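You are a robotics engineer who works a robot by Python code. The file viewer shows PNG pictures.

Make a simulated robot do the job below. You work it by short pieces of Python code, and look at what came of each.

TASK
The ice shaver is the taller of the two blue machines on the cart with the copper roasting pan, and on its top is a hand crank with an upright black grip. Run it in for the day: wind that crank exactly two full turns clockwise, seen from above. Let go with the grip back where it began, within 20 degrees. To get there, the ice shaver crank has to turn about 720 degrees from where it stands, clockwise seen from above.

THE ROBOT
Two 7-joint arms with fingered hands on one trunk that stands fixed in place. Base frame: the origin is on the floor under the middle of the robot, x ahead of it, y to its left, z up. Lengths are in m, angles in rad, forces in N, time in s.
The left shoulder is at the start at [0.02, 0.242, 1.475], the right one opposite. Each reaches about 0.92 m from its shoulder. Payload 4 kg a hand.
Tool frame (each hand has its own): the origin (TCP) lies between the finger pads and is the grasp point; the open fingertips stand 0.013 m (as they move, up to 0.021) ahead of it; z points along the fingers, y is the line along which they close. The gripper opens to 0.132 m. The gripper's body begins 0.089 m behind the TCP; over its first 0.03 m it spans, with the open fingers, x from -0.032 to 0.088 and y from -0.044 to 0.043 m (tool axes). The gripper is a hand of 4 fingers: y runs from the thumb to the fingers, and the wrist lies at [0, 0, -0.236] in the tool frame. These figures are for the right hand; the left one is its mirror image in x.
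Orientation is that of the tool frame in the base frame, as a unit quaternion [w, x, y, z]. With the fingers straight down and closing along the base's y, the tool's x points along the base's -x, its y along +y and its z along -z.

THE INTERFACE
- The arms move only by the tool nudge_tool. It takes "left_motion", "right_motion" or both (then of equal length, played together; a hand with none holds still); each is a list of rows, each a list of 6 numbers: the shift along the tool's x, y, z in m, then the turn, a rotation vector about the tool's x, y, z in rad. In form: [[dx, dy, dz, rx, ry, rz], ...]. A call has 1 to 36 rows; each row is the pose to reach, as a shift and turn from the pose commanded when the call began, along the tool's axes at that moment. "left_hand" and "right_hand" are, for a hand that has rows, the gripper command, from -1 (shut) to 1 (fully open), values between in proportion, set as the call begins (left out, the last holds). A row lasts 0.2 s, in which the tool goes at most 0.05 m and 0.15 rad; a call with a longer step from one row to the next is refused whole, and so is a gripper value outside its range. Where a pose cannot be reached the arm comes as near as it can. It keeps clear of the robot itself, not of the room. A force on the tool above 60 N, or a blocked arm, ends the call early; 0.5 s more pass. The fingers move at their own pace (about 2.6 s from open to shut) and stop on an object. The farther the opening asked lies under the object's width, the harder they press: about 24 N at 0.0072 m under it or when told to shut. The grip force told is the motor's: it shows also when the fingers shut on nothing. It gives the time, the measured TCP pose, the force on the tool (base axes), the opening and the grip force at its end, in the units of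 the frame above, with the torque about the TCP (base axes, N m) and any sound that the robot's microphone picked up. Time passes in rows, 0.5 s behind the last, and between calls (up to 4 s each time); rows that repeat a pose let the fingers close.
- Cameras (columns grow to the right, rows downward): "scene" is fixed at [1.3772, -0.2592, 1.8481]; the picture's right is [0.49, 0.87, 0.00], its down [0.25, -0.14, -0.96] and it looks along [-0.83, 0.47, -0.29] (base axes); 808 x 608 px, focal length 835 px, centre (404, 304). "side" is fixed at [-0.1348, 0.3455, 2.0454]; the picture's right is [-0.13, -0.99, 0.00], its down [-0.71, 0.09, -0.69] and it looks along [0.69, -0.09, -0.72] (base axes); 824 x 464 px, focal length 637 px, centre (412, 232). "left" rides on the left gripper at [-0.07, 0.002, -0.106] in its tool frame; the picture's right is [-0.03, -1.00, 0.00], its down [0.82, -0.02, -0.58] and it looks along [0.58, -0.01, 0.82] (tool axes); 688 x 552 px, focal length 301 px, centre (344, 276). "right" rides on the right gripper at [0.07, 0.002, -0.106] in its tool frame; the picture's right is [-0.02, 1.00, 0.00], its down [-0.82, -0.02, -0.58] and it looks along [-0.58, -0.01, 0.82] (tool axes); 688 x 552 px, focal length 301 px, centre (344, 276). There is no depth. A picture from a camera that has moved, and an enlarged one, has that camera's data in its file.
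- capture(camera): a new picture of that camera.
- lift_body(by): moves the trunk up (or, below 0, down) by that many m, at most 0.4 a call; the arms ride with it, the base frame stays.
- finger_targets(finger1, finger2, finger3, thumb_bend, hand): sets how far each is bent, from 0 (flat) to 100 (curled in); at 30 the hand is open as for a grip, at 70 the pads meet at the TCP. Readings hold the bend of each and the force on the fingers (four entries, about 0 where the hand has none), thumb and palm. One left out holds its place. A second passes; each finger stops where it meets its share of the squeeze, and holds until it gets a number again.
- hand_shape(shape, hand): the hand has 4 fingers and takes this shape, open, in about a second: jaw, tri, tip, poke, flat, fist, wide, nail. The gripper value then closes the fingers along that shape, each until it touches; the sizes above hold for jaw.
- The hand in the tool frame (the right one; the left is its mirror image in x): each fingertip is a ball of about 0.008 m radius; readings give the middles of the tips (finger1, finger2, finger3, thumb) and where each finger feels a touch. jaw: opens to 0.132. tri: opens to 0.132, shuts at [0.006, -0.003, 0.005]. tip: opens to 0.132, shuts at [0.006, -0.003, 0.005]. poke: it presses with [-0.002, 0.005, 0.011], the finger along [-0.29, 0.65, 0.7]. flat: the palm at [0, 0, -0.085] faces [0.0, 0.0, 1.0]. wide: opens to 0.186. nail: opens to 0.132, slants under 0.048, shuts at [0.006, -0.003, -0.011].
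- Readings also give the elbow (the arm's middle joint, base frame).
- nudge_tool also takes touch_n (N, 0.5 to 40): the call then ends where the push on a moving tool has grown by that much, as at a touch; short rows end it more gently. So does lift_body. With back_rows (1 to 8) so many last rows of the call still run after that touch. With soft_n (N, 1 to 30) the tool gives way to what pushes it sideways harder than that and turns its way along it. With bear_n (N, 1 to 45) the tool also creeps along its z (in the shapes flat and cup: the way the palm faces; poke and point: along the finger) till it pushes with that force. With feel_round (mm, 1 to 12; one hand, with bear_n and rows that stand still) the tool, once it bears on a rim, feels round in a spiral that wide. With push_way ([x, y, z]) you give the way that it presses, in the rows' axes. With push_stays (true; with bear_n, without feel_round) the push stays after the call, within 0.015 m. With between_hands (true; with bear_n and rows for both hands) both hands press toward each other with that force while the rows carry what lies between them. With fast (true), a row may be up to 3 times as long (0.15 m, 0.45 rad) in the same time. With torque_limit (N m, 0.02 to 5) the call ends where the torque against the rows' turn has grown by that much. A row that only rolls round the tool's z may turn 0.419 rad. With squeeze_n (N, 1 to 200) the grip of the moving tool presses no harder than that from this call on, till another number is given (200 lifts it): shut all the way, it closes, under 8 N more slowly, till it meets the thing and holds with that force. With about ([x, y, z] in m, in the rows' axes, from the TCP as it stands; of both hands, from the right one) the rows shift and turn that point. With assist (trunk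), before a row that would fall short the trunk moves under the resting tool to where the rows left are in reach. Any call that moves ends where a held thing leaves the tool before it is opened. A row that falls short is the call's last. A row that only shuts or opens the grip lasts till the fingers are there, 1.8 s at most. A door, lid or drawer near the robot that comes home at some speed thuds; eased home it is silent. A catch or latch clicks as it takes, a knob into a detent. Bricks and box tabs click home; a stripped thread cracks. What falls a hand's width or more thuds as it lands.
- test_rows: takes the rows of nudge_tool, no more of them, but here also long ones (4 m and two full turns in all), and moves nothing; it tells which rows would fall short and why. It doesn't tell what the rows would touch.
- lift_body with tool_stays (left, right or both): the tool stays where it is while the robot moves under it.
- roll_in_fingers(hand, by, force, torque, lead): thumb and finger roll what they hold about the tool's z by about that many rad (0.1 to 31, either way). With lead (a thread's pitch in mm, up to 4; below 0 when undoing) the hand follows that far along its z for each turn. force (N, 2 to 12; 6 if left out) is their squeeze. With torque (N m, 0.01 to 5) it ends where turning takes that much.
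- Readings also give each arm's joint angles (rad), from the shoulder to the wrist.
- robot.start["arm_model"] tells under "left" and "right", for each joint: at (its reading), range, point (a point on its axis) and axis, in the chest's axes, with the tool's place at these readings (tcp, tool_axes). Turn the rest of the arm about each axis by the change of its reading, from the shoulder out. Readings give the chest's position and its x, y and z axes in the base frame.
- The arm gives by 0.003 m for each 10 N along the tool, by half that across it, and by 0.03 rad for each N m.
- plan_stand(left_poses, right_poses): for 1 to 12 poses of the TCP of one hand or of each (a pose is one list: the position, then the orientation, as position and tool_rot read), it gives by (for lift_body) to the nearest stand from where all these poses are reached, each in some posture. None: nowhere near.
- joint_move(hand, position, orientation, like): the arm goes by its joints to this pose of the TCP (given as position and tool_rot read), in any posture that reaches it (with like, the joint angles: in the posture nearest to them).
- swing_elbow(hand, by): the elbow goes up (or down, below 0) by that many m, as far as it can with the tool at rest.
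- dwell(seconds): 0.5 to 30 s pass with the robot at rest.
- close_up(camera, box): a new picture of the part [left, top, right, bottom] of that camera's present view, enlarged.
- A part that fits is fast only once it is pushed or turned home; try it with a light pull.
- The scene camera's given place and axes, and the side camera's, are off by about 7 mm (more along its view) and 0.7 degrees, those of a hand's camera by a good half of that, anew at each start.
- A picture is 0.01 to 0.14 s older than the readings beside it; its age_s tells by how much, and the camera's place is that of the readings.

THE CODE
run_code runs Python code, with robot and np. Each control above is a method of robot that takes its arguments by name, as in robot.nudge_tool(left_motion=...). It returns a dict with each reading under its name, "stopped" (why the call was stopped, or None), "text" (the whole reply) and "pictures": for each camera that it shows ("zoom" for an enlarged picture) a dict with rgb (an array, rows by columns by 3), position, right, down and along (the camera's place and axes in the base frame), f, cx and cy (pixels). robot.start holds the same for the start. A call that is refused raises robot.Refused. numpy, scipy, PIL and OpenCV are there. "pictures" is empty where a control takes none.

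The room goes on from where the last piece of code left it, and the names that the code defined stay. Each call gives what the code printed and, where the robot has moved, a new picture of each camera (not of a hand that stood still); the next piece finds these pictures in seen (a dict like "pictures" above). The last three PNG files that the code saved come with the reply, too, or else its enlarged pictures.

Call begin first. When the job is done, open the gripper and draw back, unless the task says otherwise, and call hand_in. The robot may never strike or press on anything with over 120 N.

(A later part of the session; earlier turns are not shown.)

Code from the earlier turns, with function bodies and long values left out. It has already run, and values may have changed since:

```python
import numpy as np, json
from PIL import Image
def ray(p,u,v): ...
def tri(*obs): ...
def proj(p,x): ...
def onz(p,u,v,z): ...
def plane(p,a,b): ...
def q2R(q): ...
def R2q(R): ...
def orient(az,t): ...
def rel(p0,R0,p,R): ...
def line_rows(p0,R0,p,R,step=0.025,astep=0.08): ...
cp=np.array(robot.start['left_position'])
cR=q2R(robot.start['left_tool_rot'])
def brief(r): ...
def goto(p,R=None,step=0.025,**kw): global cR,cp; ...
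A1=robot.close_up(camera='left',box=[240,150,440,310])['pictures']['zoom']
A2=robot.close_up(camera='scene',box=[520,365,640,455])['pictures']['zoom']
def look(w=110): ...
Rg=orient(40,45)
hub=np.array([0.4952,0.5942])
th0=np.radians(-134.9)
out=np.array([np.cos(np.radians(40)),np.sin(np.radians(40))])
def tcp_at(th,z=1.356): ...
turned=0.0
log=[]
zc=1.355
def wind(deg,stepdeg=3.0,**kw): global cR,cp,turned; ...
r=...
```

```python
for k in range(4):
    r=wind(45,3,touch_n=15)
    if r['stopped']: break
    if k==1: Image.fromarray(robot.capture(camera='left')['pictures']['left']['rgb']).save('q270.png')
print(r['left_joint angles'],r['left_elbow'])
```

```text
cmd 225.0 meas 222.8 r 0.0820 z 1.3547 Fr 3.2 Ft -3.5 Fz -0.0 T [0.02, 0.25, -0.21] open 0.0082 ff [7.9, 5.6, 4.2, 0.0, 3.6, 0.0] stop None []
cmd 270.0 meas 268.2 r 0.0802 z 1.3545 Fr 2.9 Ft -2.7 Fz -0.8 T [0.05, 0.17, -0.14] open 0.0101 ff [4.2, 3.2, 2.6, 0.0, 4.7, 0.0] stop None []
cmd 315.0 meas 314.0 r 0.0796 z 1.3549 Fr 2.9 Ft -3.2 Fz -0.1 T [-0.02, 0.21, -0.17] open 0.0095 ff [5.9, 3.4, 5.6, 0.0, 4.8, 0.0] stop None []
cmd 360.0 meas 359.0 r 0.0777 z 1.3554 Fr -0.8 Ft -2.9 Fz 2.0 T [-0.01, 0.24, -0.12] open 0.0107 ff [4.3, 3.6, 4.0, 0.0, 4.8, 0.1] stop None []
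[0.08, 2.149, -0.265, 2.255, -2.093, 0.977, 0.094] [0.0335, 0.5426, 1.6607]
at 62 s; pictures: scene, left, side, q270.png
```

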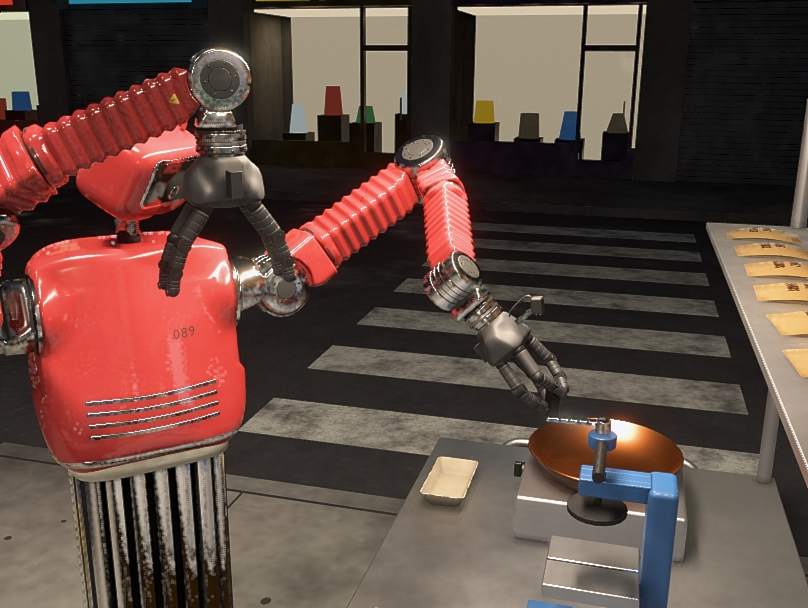

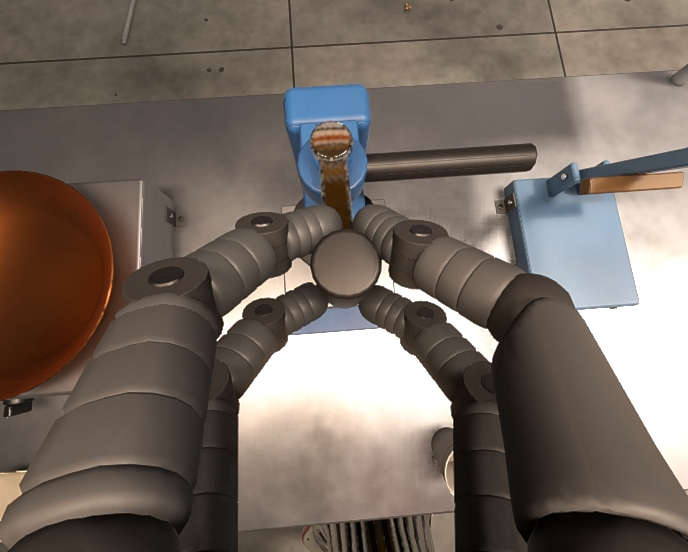

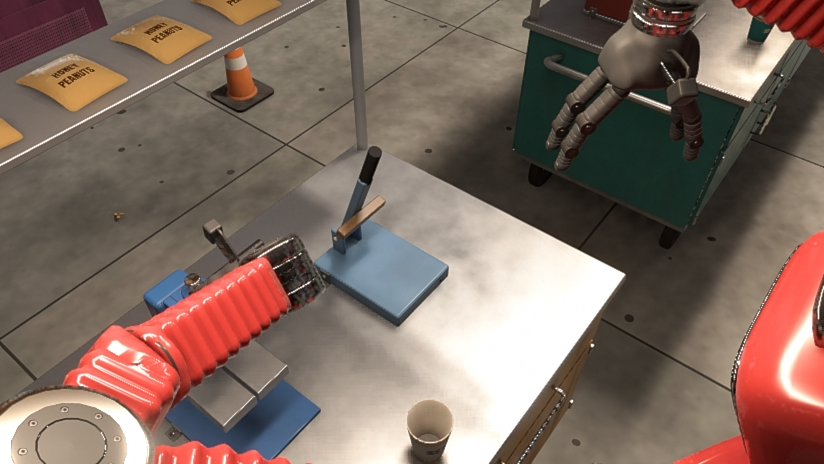

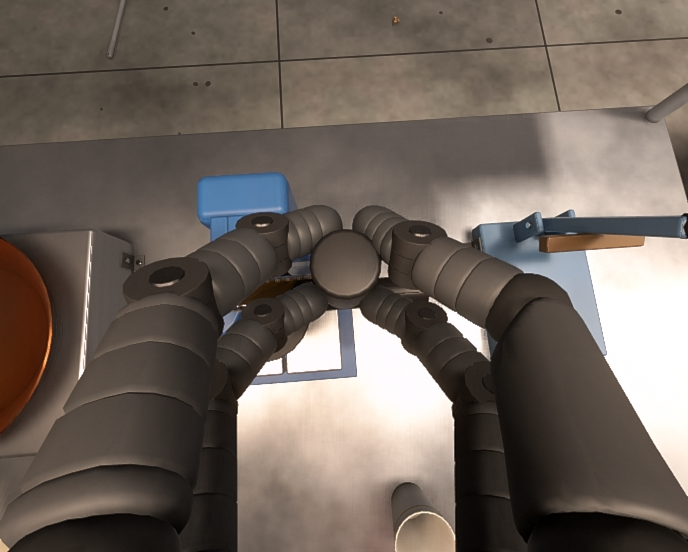

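```python
hub=hub+0.001*np.array([0.9,-0.45]);rad=0.080
ims=[]
for k in range(8):
    r=wind(45,3,touch_n=15)
    ims.append(robot.capture(camera='left')['pictures']['left']['rgb'][76:500:1,130:560:1])
    if r['stopped']: break
while len(ims)<8: ims.append(ims[-1]*0)
Image.fromarray(np.vstack([np.hstack(ims[:4]),np.hstack(ims[4:])])).save('turn2.png')
```

```text
cmd 405.0 meas 403.0 r 0.0798 z 1.3560 Fr -1.9 Ft -3.4 Fz 0.1 T [-0.06, 0.28, -0.17] open 0.0096 ff [5.3, 3.7, 7.1, 0.0, 4.2, 0.0] stop None []
cmd 450.0 meas 449.1 r 0.0795 z 1.3556 Fr -0.7 Ft -2.8 Fz 1.1 T [-0.02, 0.18, -0.08] open 0.0107 ff [1.6, 4.1, 5.2, 0.0, 2.8, 0.1] stop None []
cmd 495.0 meas 493.1 r 0.0812 z 1.3557 Fr 0.2 Ft -2.6 Fz 0.2 T [0.04, 0.1, -0.06] open 0.0102 ff [1.8, 5.8, 2.9, 0.1, 1.6, 0.0] stop None []
cmd 540.0 meas 537.8 r 0.0808 z 1.3553 Fr 0.1 Ft -2.9 Fz 0.8 T [-0.06, 0.16, -0.14] open 0.0108 ff [3.2, 5.5, 5.3, 0.0, 2.0, 0.0] stop None []
cmd 585.0 meas 582.6 r 0.0796 z 1.3554 Fr 1.9 Ft -3.3 Fz 0.5 T [-0.03, 0.2, -0.16] open 0.01 ff [5.6, 5.0, 4.8, 0.1, 3.7, 0.1] stop None []
cmd 630.0 meas 628.8 r 0.0808 z 1.3552 Fr -0.8 Ft -3.5 Fz -0.5 T [0.0, 0.15, -0.13] open 0.0096 ff [4.6, 4.7, 3.5, 0.0, 3.0, 0.0] stop None []
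cmd 675.0 meas 673.0 r 0.0794 z 1.3553 Fr -0.4 Ft -4.0 Fz 0.4 T [-0.04, 0.26, -0.21] open 0.0095 ff [7.6, 5.1, 4.9, 0.0, 3.8, 0.0] stop None []
cmd 720.0 meas 718.2 r 0.0786 z 1.3567 Fr -1.1 Ft -2.9 Fz -0.1 T [0.0, 0.15, -0.13] open 0.0113 ff [3.9, 3.6, 4.4, 0.1, 4.1, 0.0] stop None []
at 92 s; pictures: scene, side, turn2.png
```

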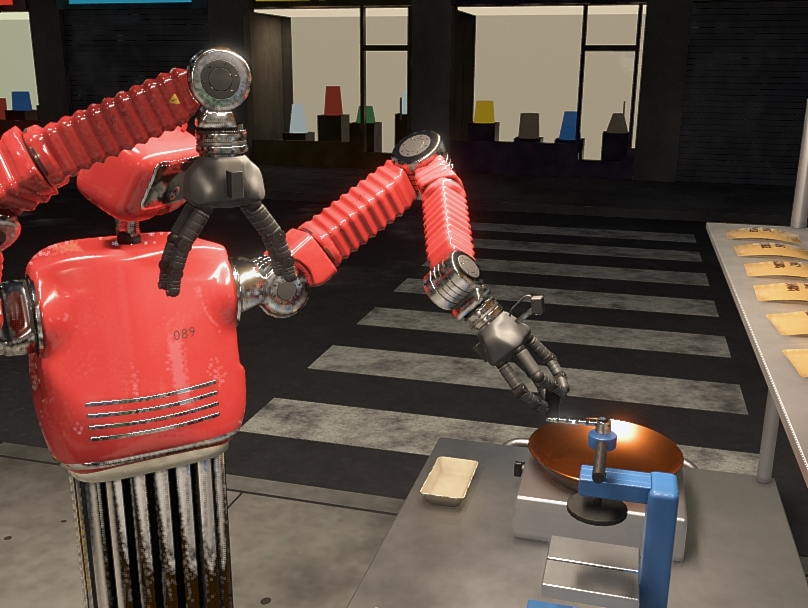

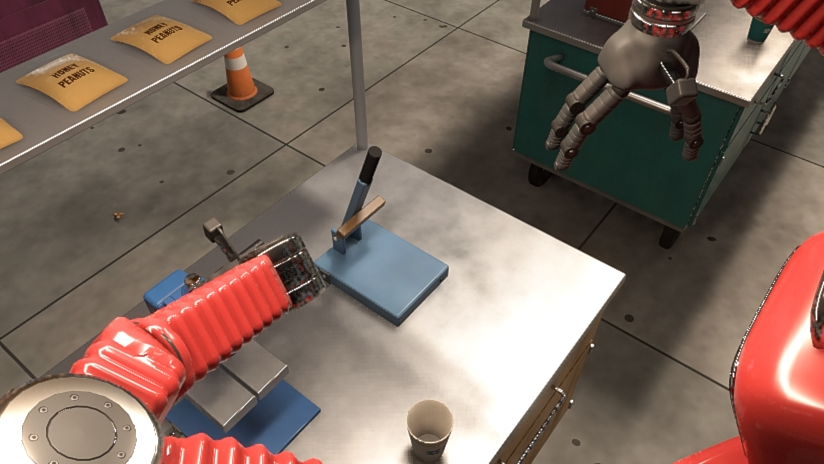

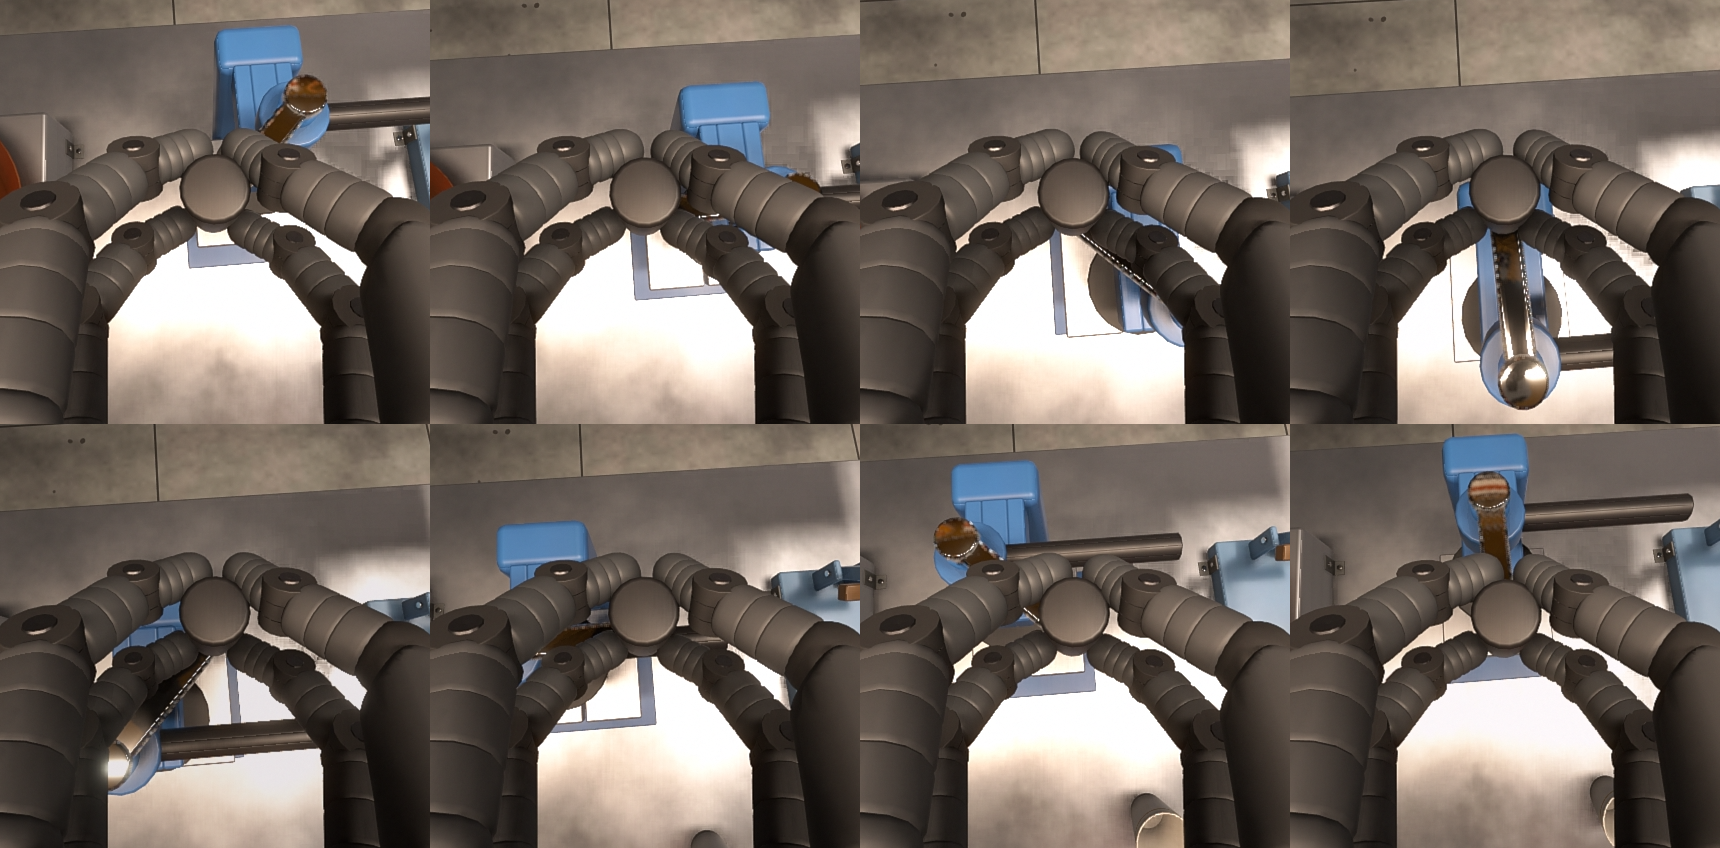

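```python
r=wind(2,1,touch_n=15)
r=robot.nudge_tool(left_motion=[[0,0,0,0,0,0]]*9,left_hand=0.2);brief(r)
r=goto(cp+np.array([0,0,0.075]),step=0.01,touch_n=6)
if r['stopped'] is None:
    r=goto([0.475,0.56,1.47],orient(40,18),left_hand=1.0)
    E1=robot.close_up(camera='left',box=[240,150,440,310])['pictures']['zoom']
    E2=robot.close_up(camera='scene',box=[520,365,640,455])['pictures']['zoom']
    Image.fromarray(np.hstack([A1['rgb'],E1['rgb']])).save('cmp_left.png')
    Image.fromarray(np.hstack([A2['rgb'],E2['rgb']])).save('cmp_scene.png')
```

```text
cmd 722.0 meas 720.6 r 0.0787 z 1.3551 Fr -1.6 Ft -2.9 Fz 0.5 T [0.01, 0.15, -0.13] open 0.0096 ff [3.9, 3.4, 4.0, 0.0, 4.7, 0.0] stop None []
stopped None | pos [0.4362, 0.539, 1.3568] F [-1.1, -0.7, 0.5] T [0.01, 0.03, 0.0] open 0.08 grip 0.1 j [0.077, 2.19, -0.288, 2.26, -2.096, 0.939, 0.127] elbow [0.0334, 0.5333, 1.6749]
stopped None | pos [0.4359, 0.538, 1.4313] F [0.5, -0.2, -0.3] T [0.01, -0.03, -0.01] open 0.08 grip 0.1 j [0.183, 2.302, -0.237, 2.196, -1.819, 0.927, -0.079] elbow [0.0068, 0.5118, 1.709]
stopped None | pos [0.473, 0.5608, 1.4706] F [0.4, -0.5, -0.4] T [0.04, 0.0, 0.0] open 0.1318 grip 0.1 j [-0.162, 2.286, 0.101, 1.553, -1.086, 1.269, -0.775] elbow [0.0903, 0.5093, 1.7007]
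at 102 s; pictures: scene, left, side, cmp_left.png, cmp_scene.png
```

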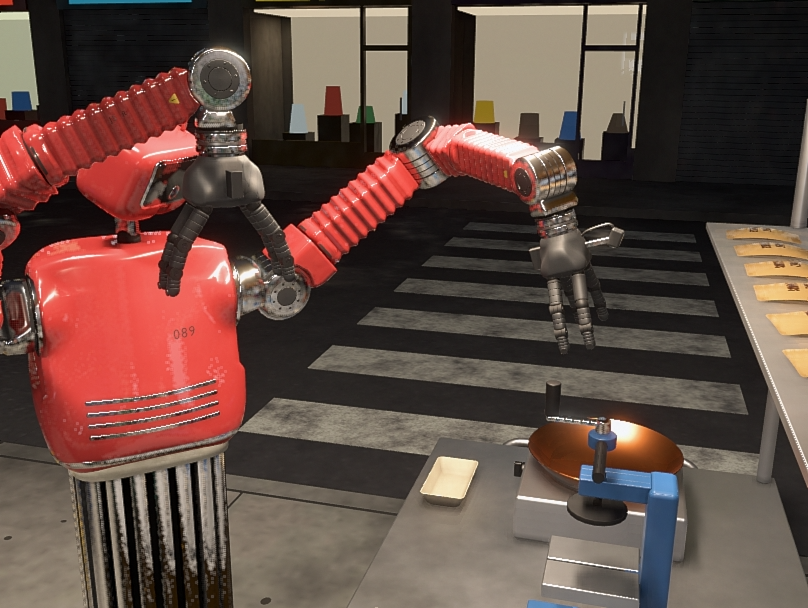

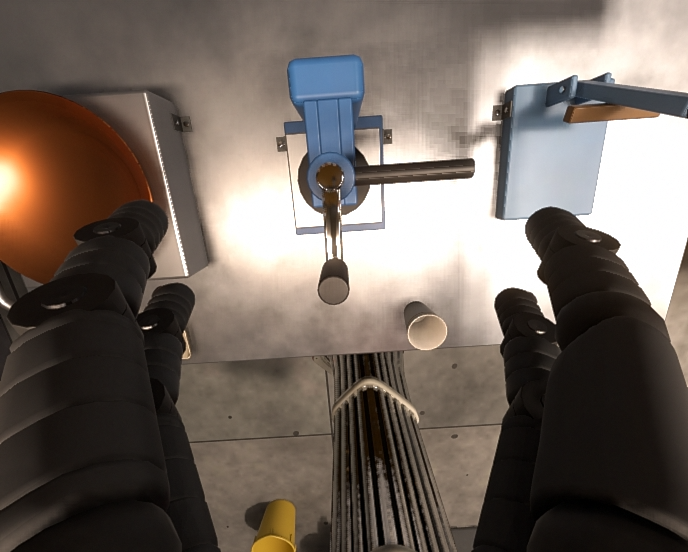

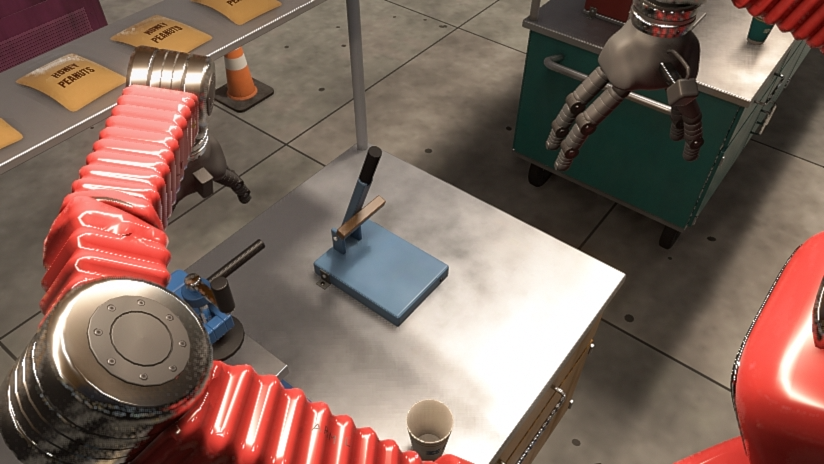

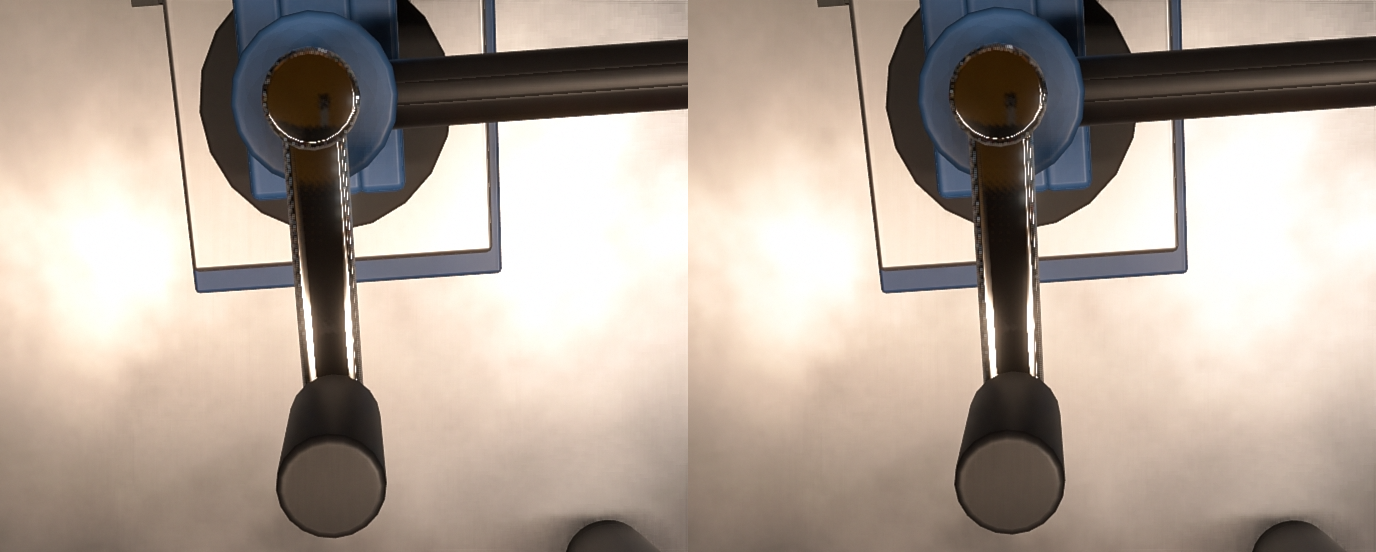

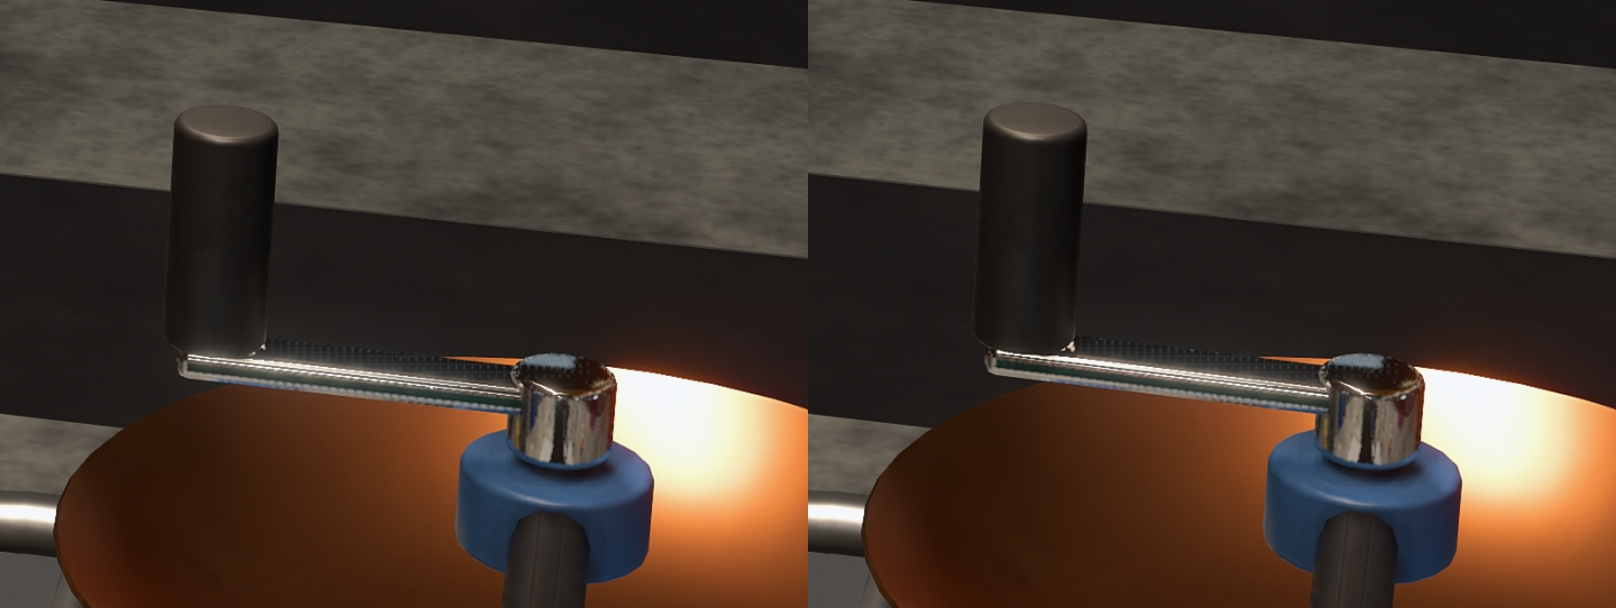

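```python
r=goto(robot.start['left_position'],q2R(robot.start['left_tool_rot']))
r=robot.dwell(seconds=2)
F2=robot.close_up(camera='scene',box=[520,365,640,455])['pictures']['zoom']
```

```text
stopped None | pos [0.3315, 0.4279, 1.6346] F [-0.7, 0.1, -0.4] T [0.03, 0.02, 0.02] open 0.1318 grip 0.1 j [0.056, 2.386, 0.361, 1.515, -0.723, 1.915, -1.339] elbow [0.0339, 0.475, 1.741]
at 106 s; pictures: scene, left, side, 095_zoom.png
```

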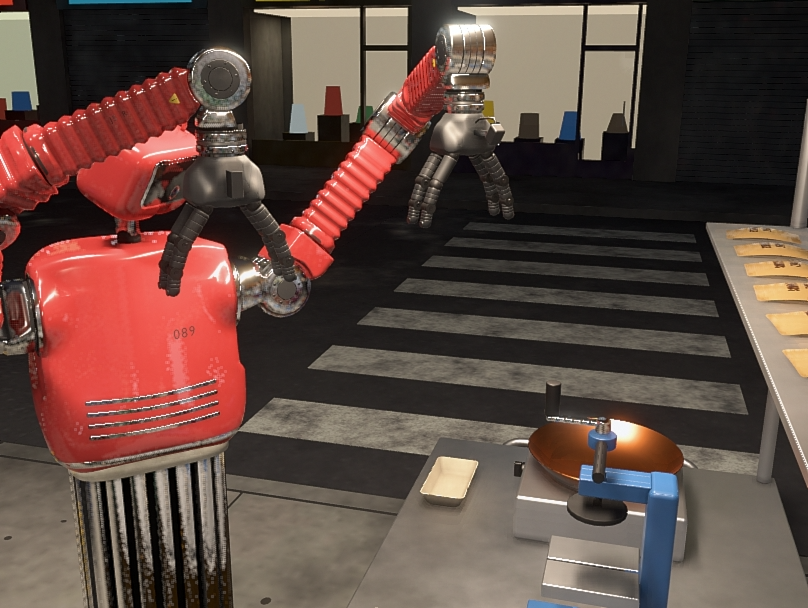

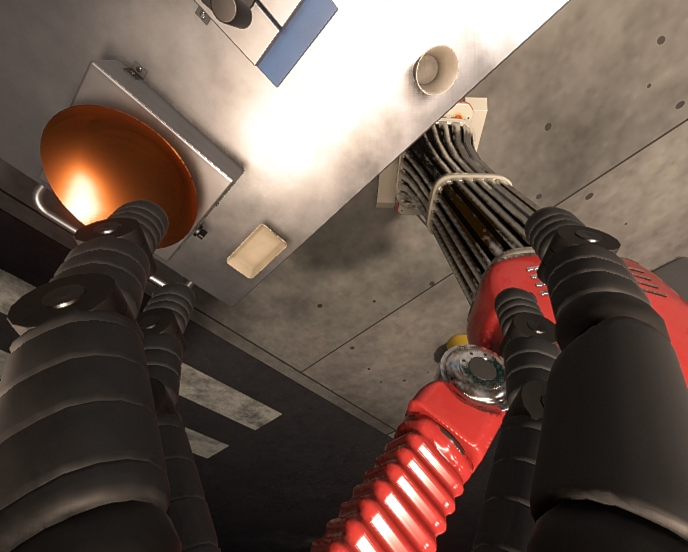

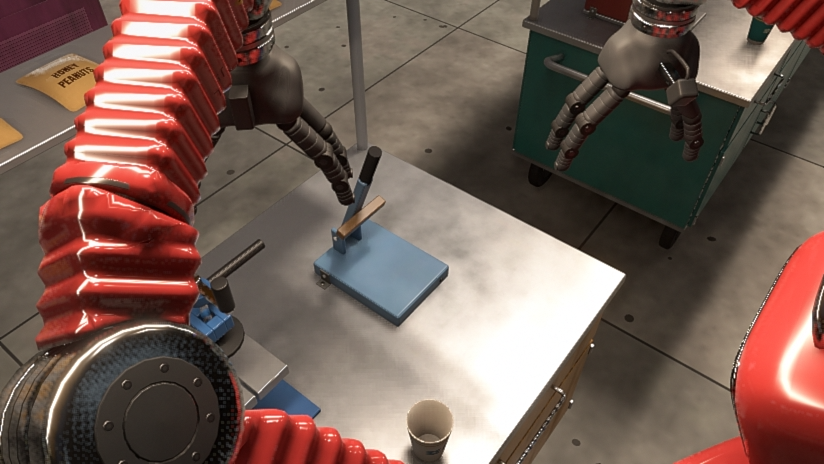

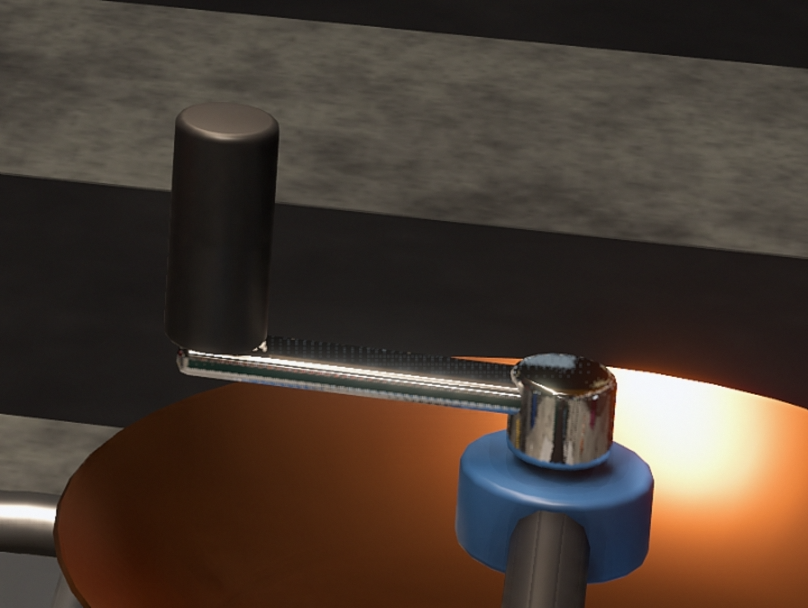

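Request:
hand_in()

```text
Handed in.
```

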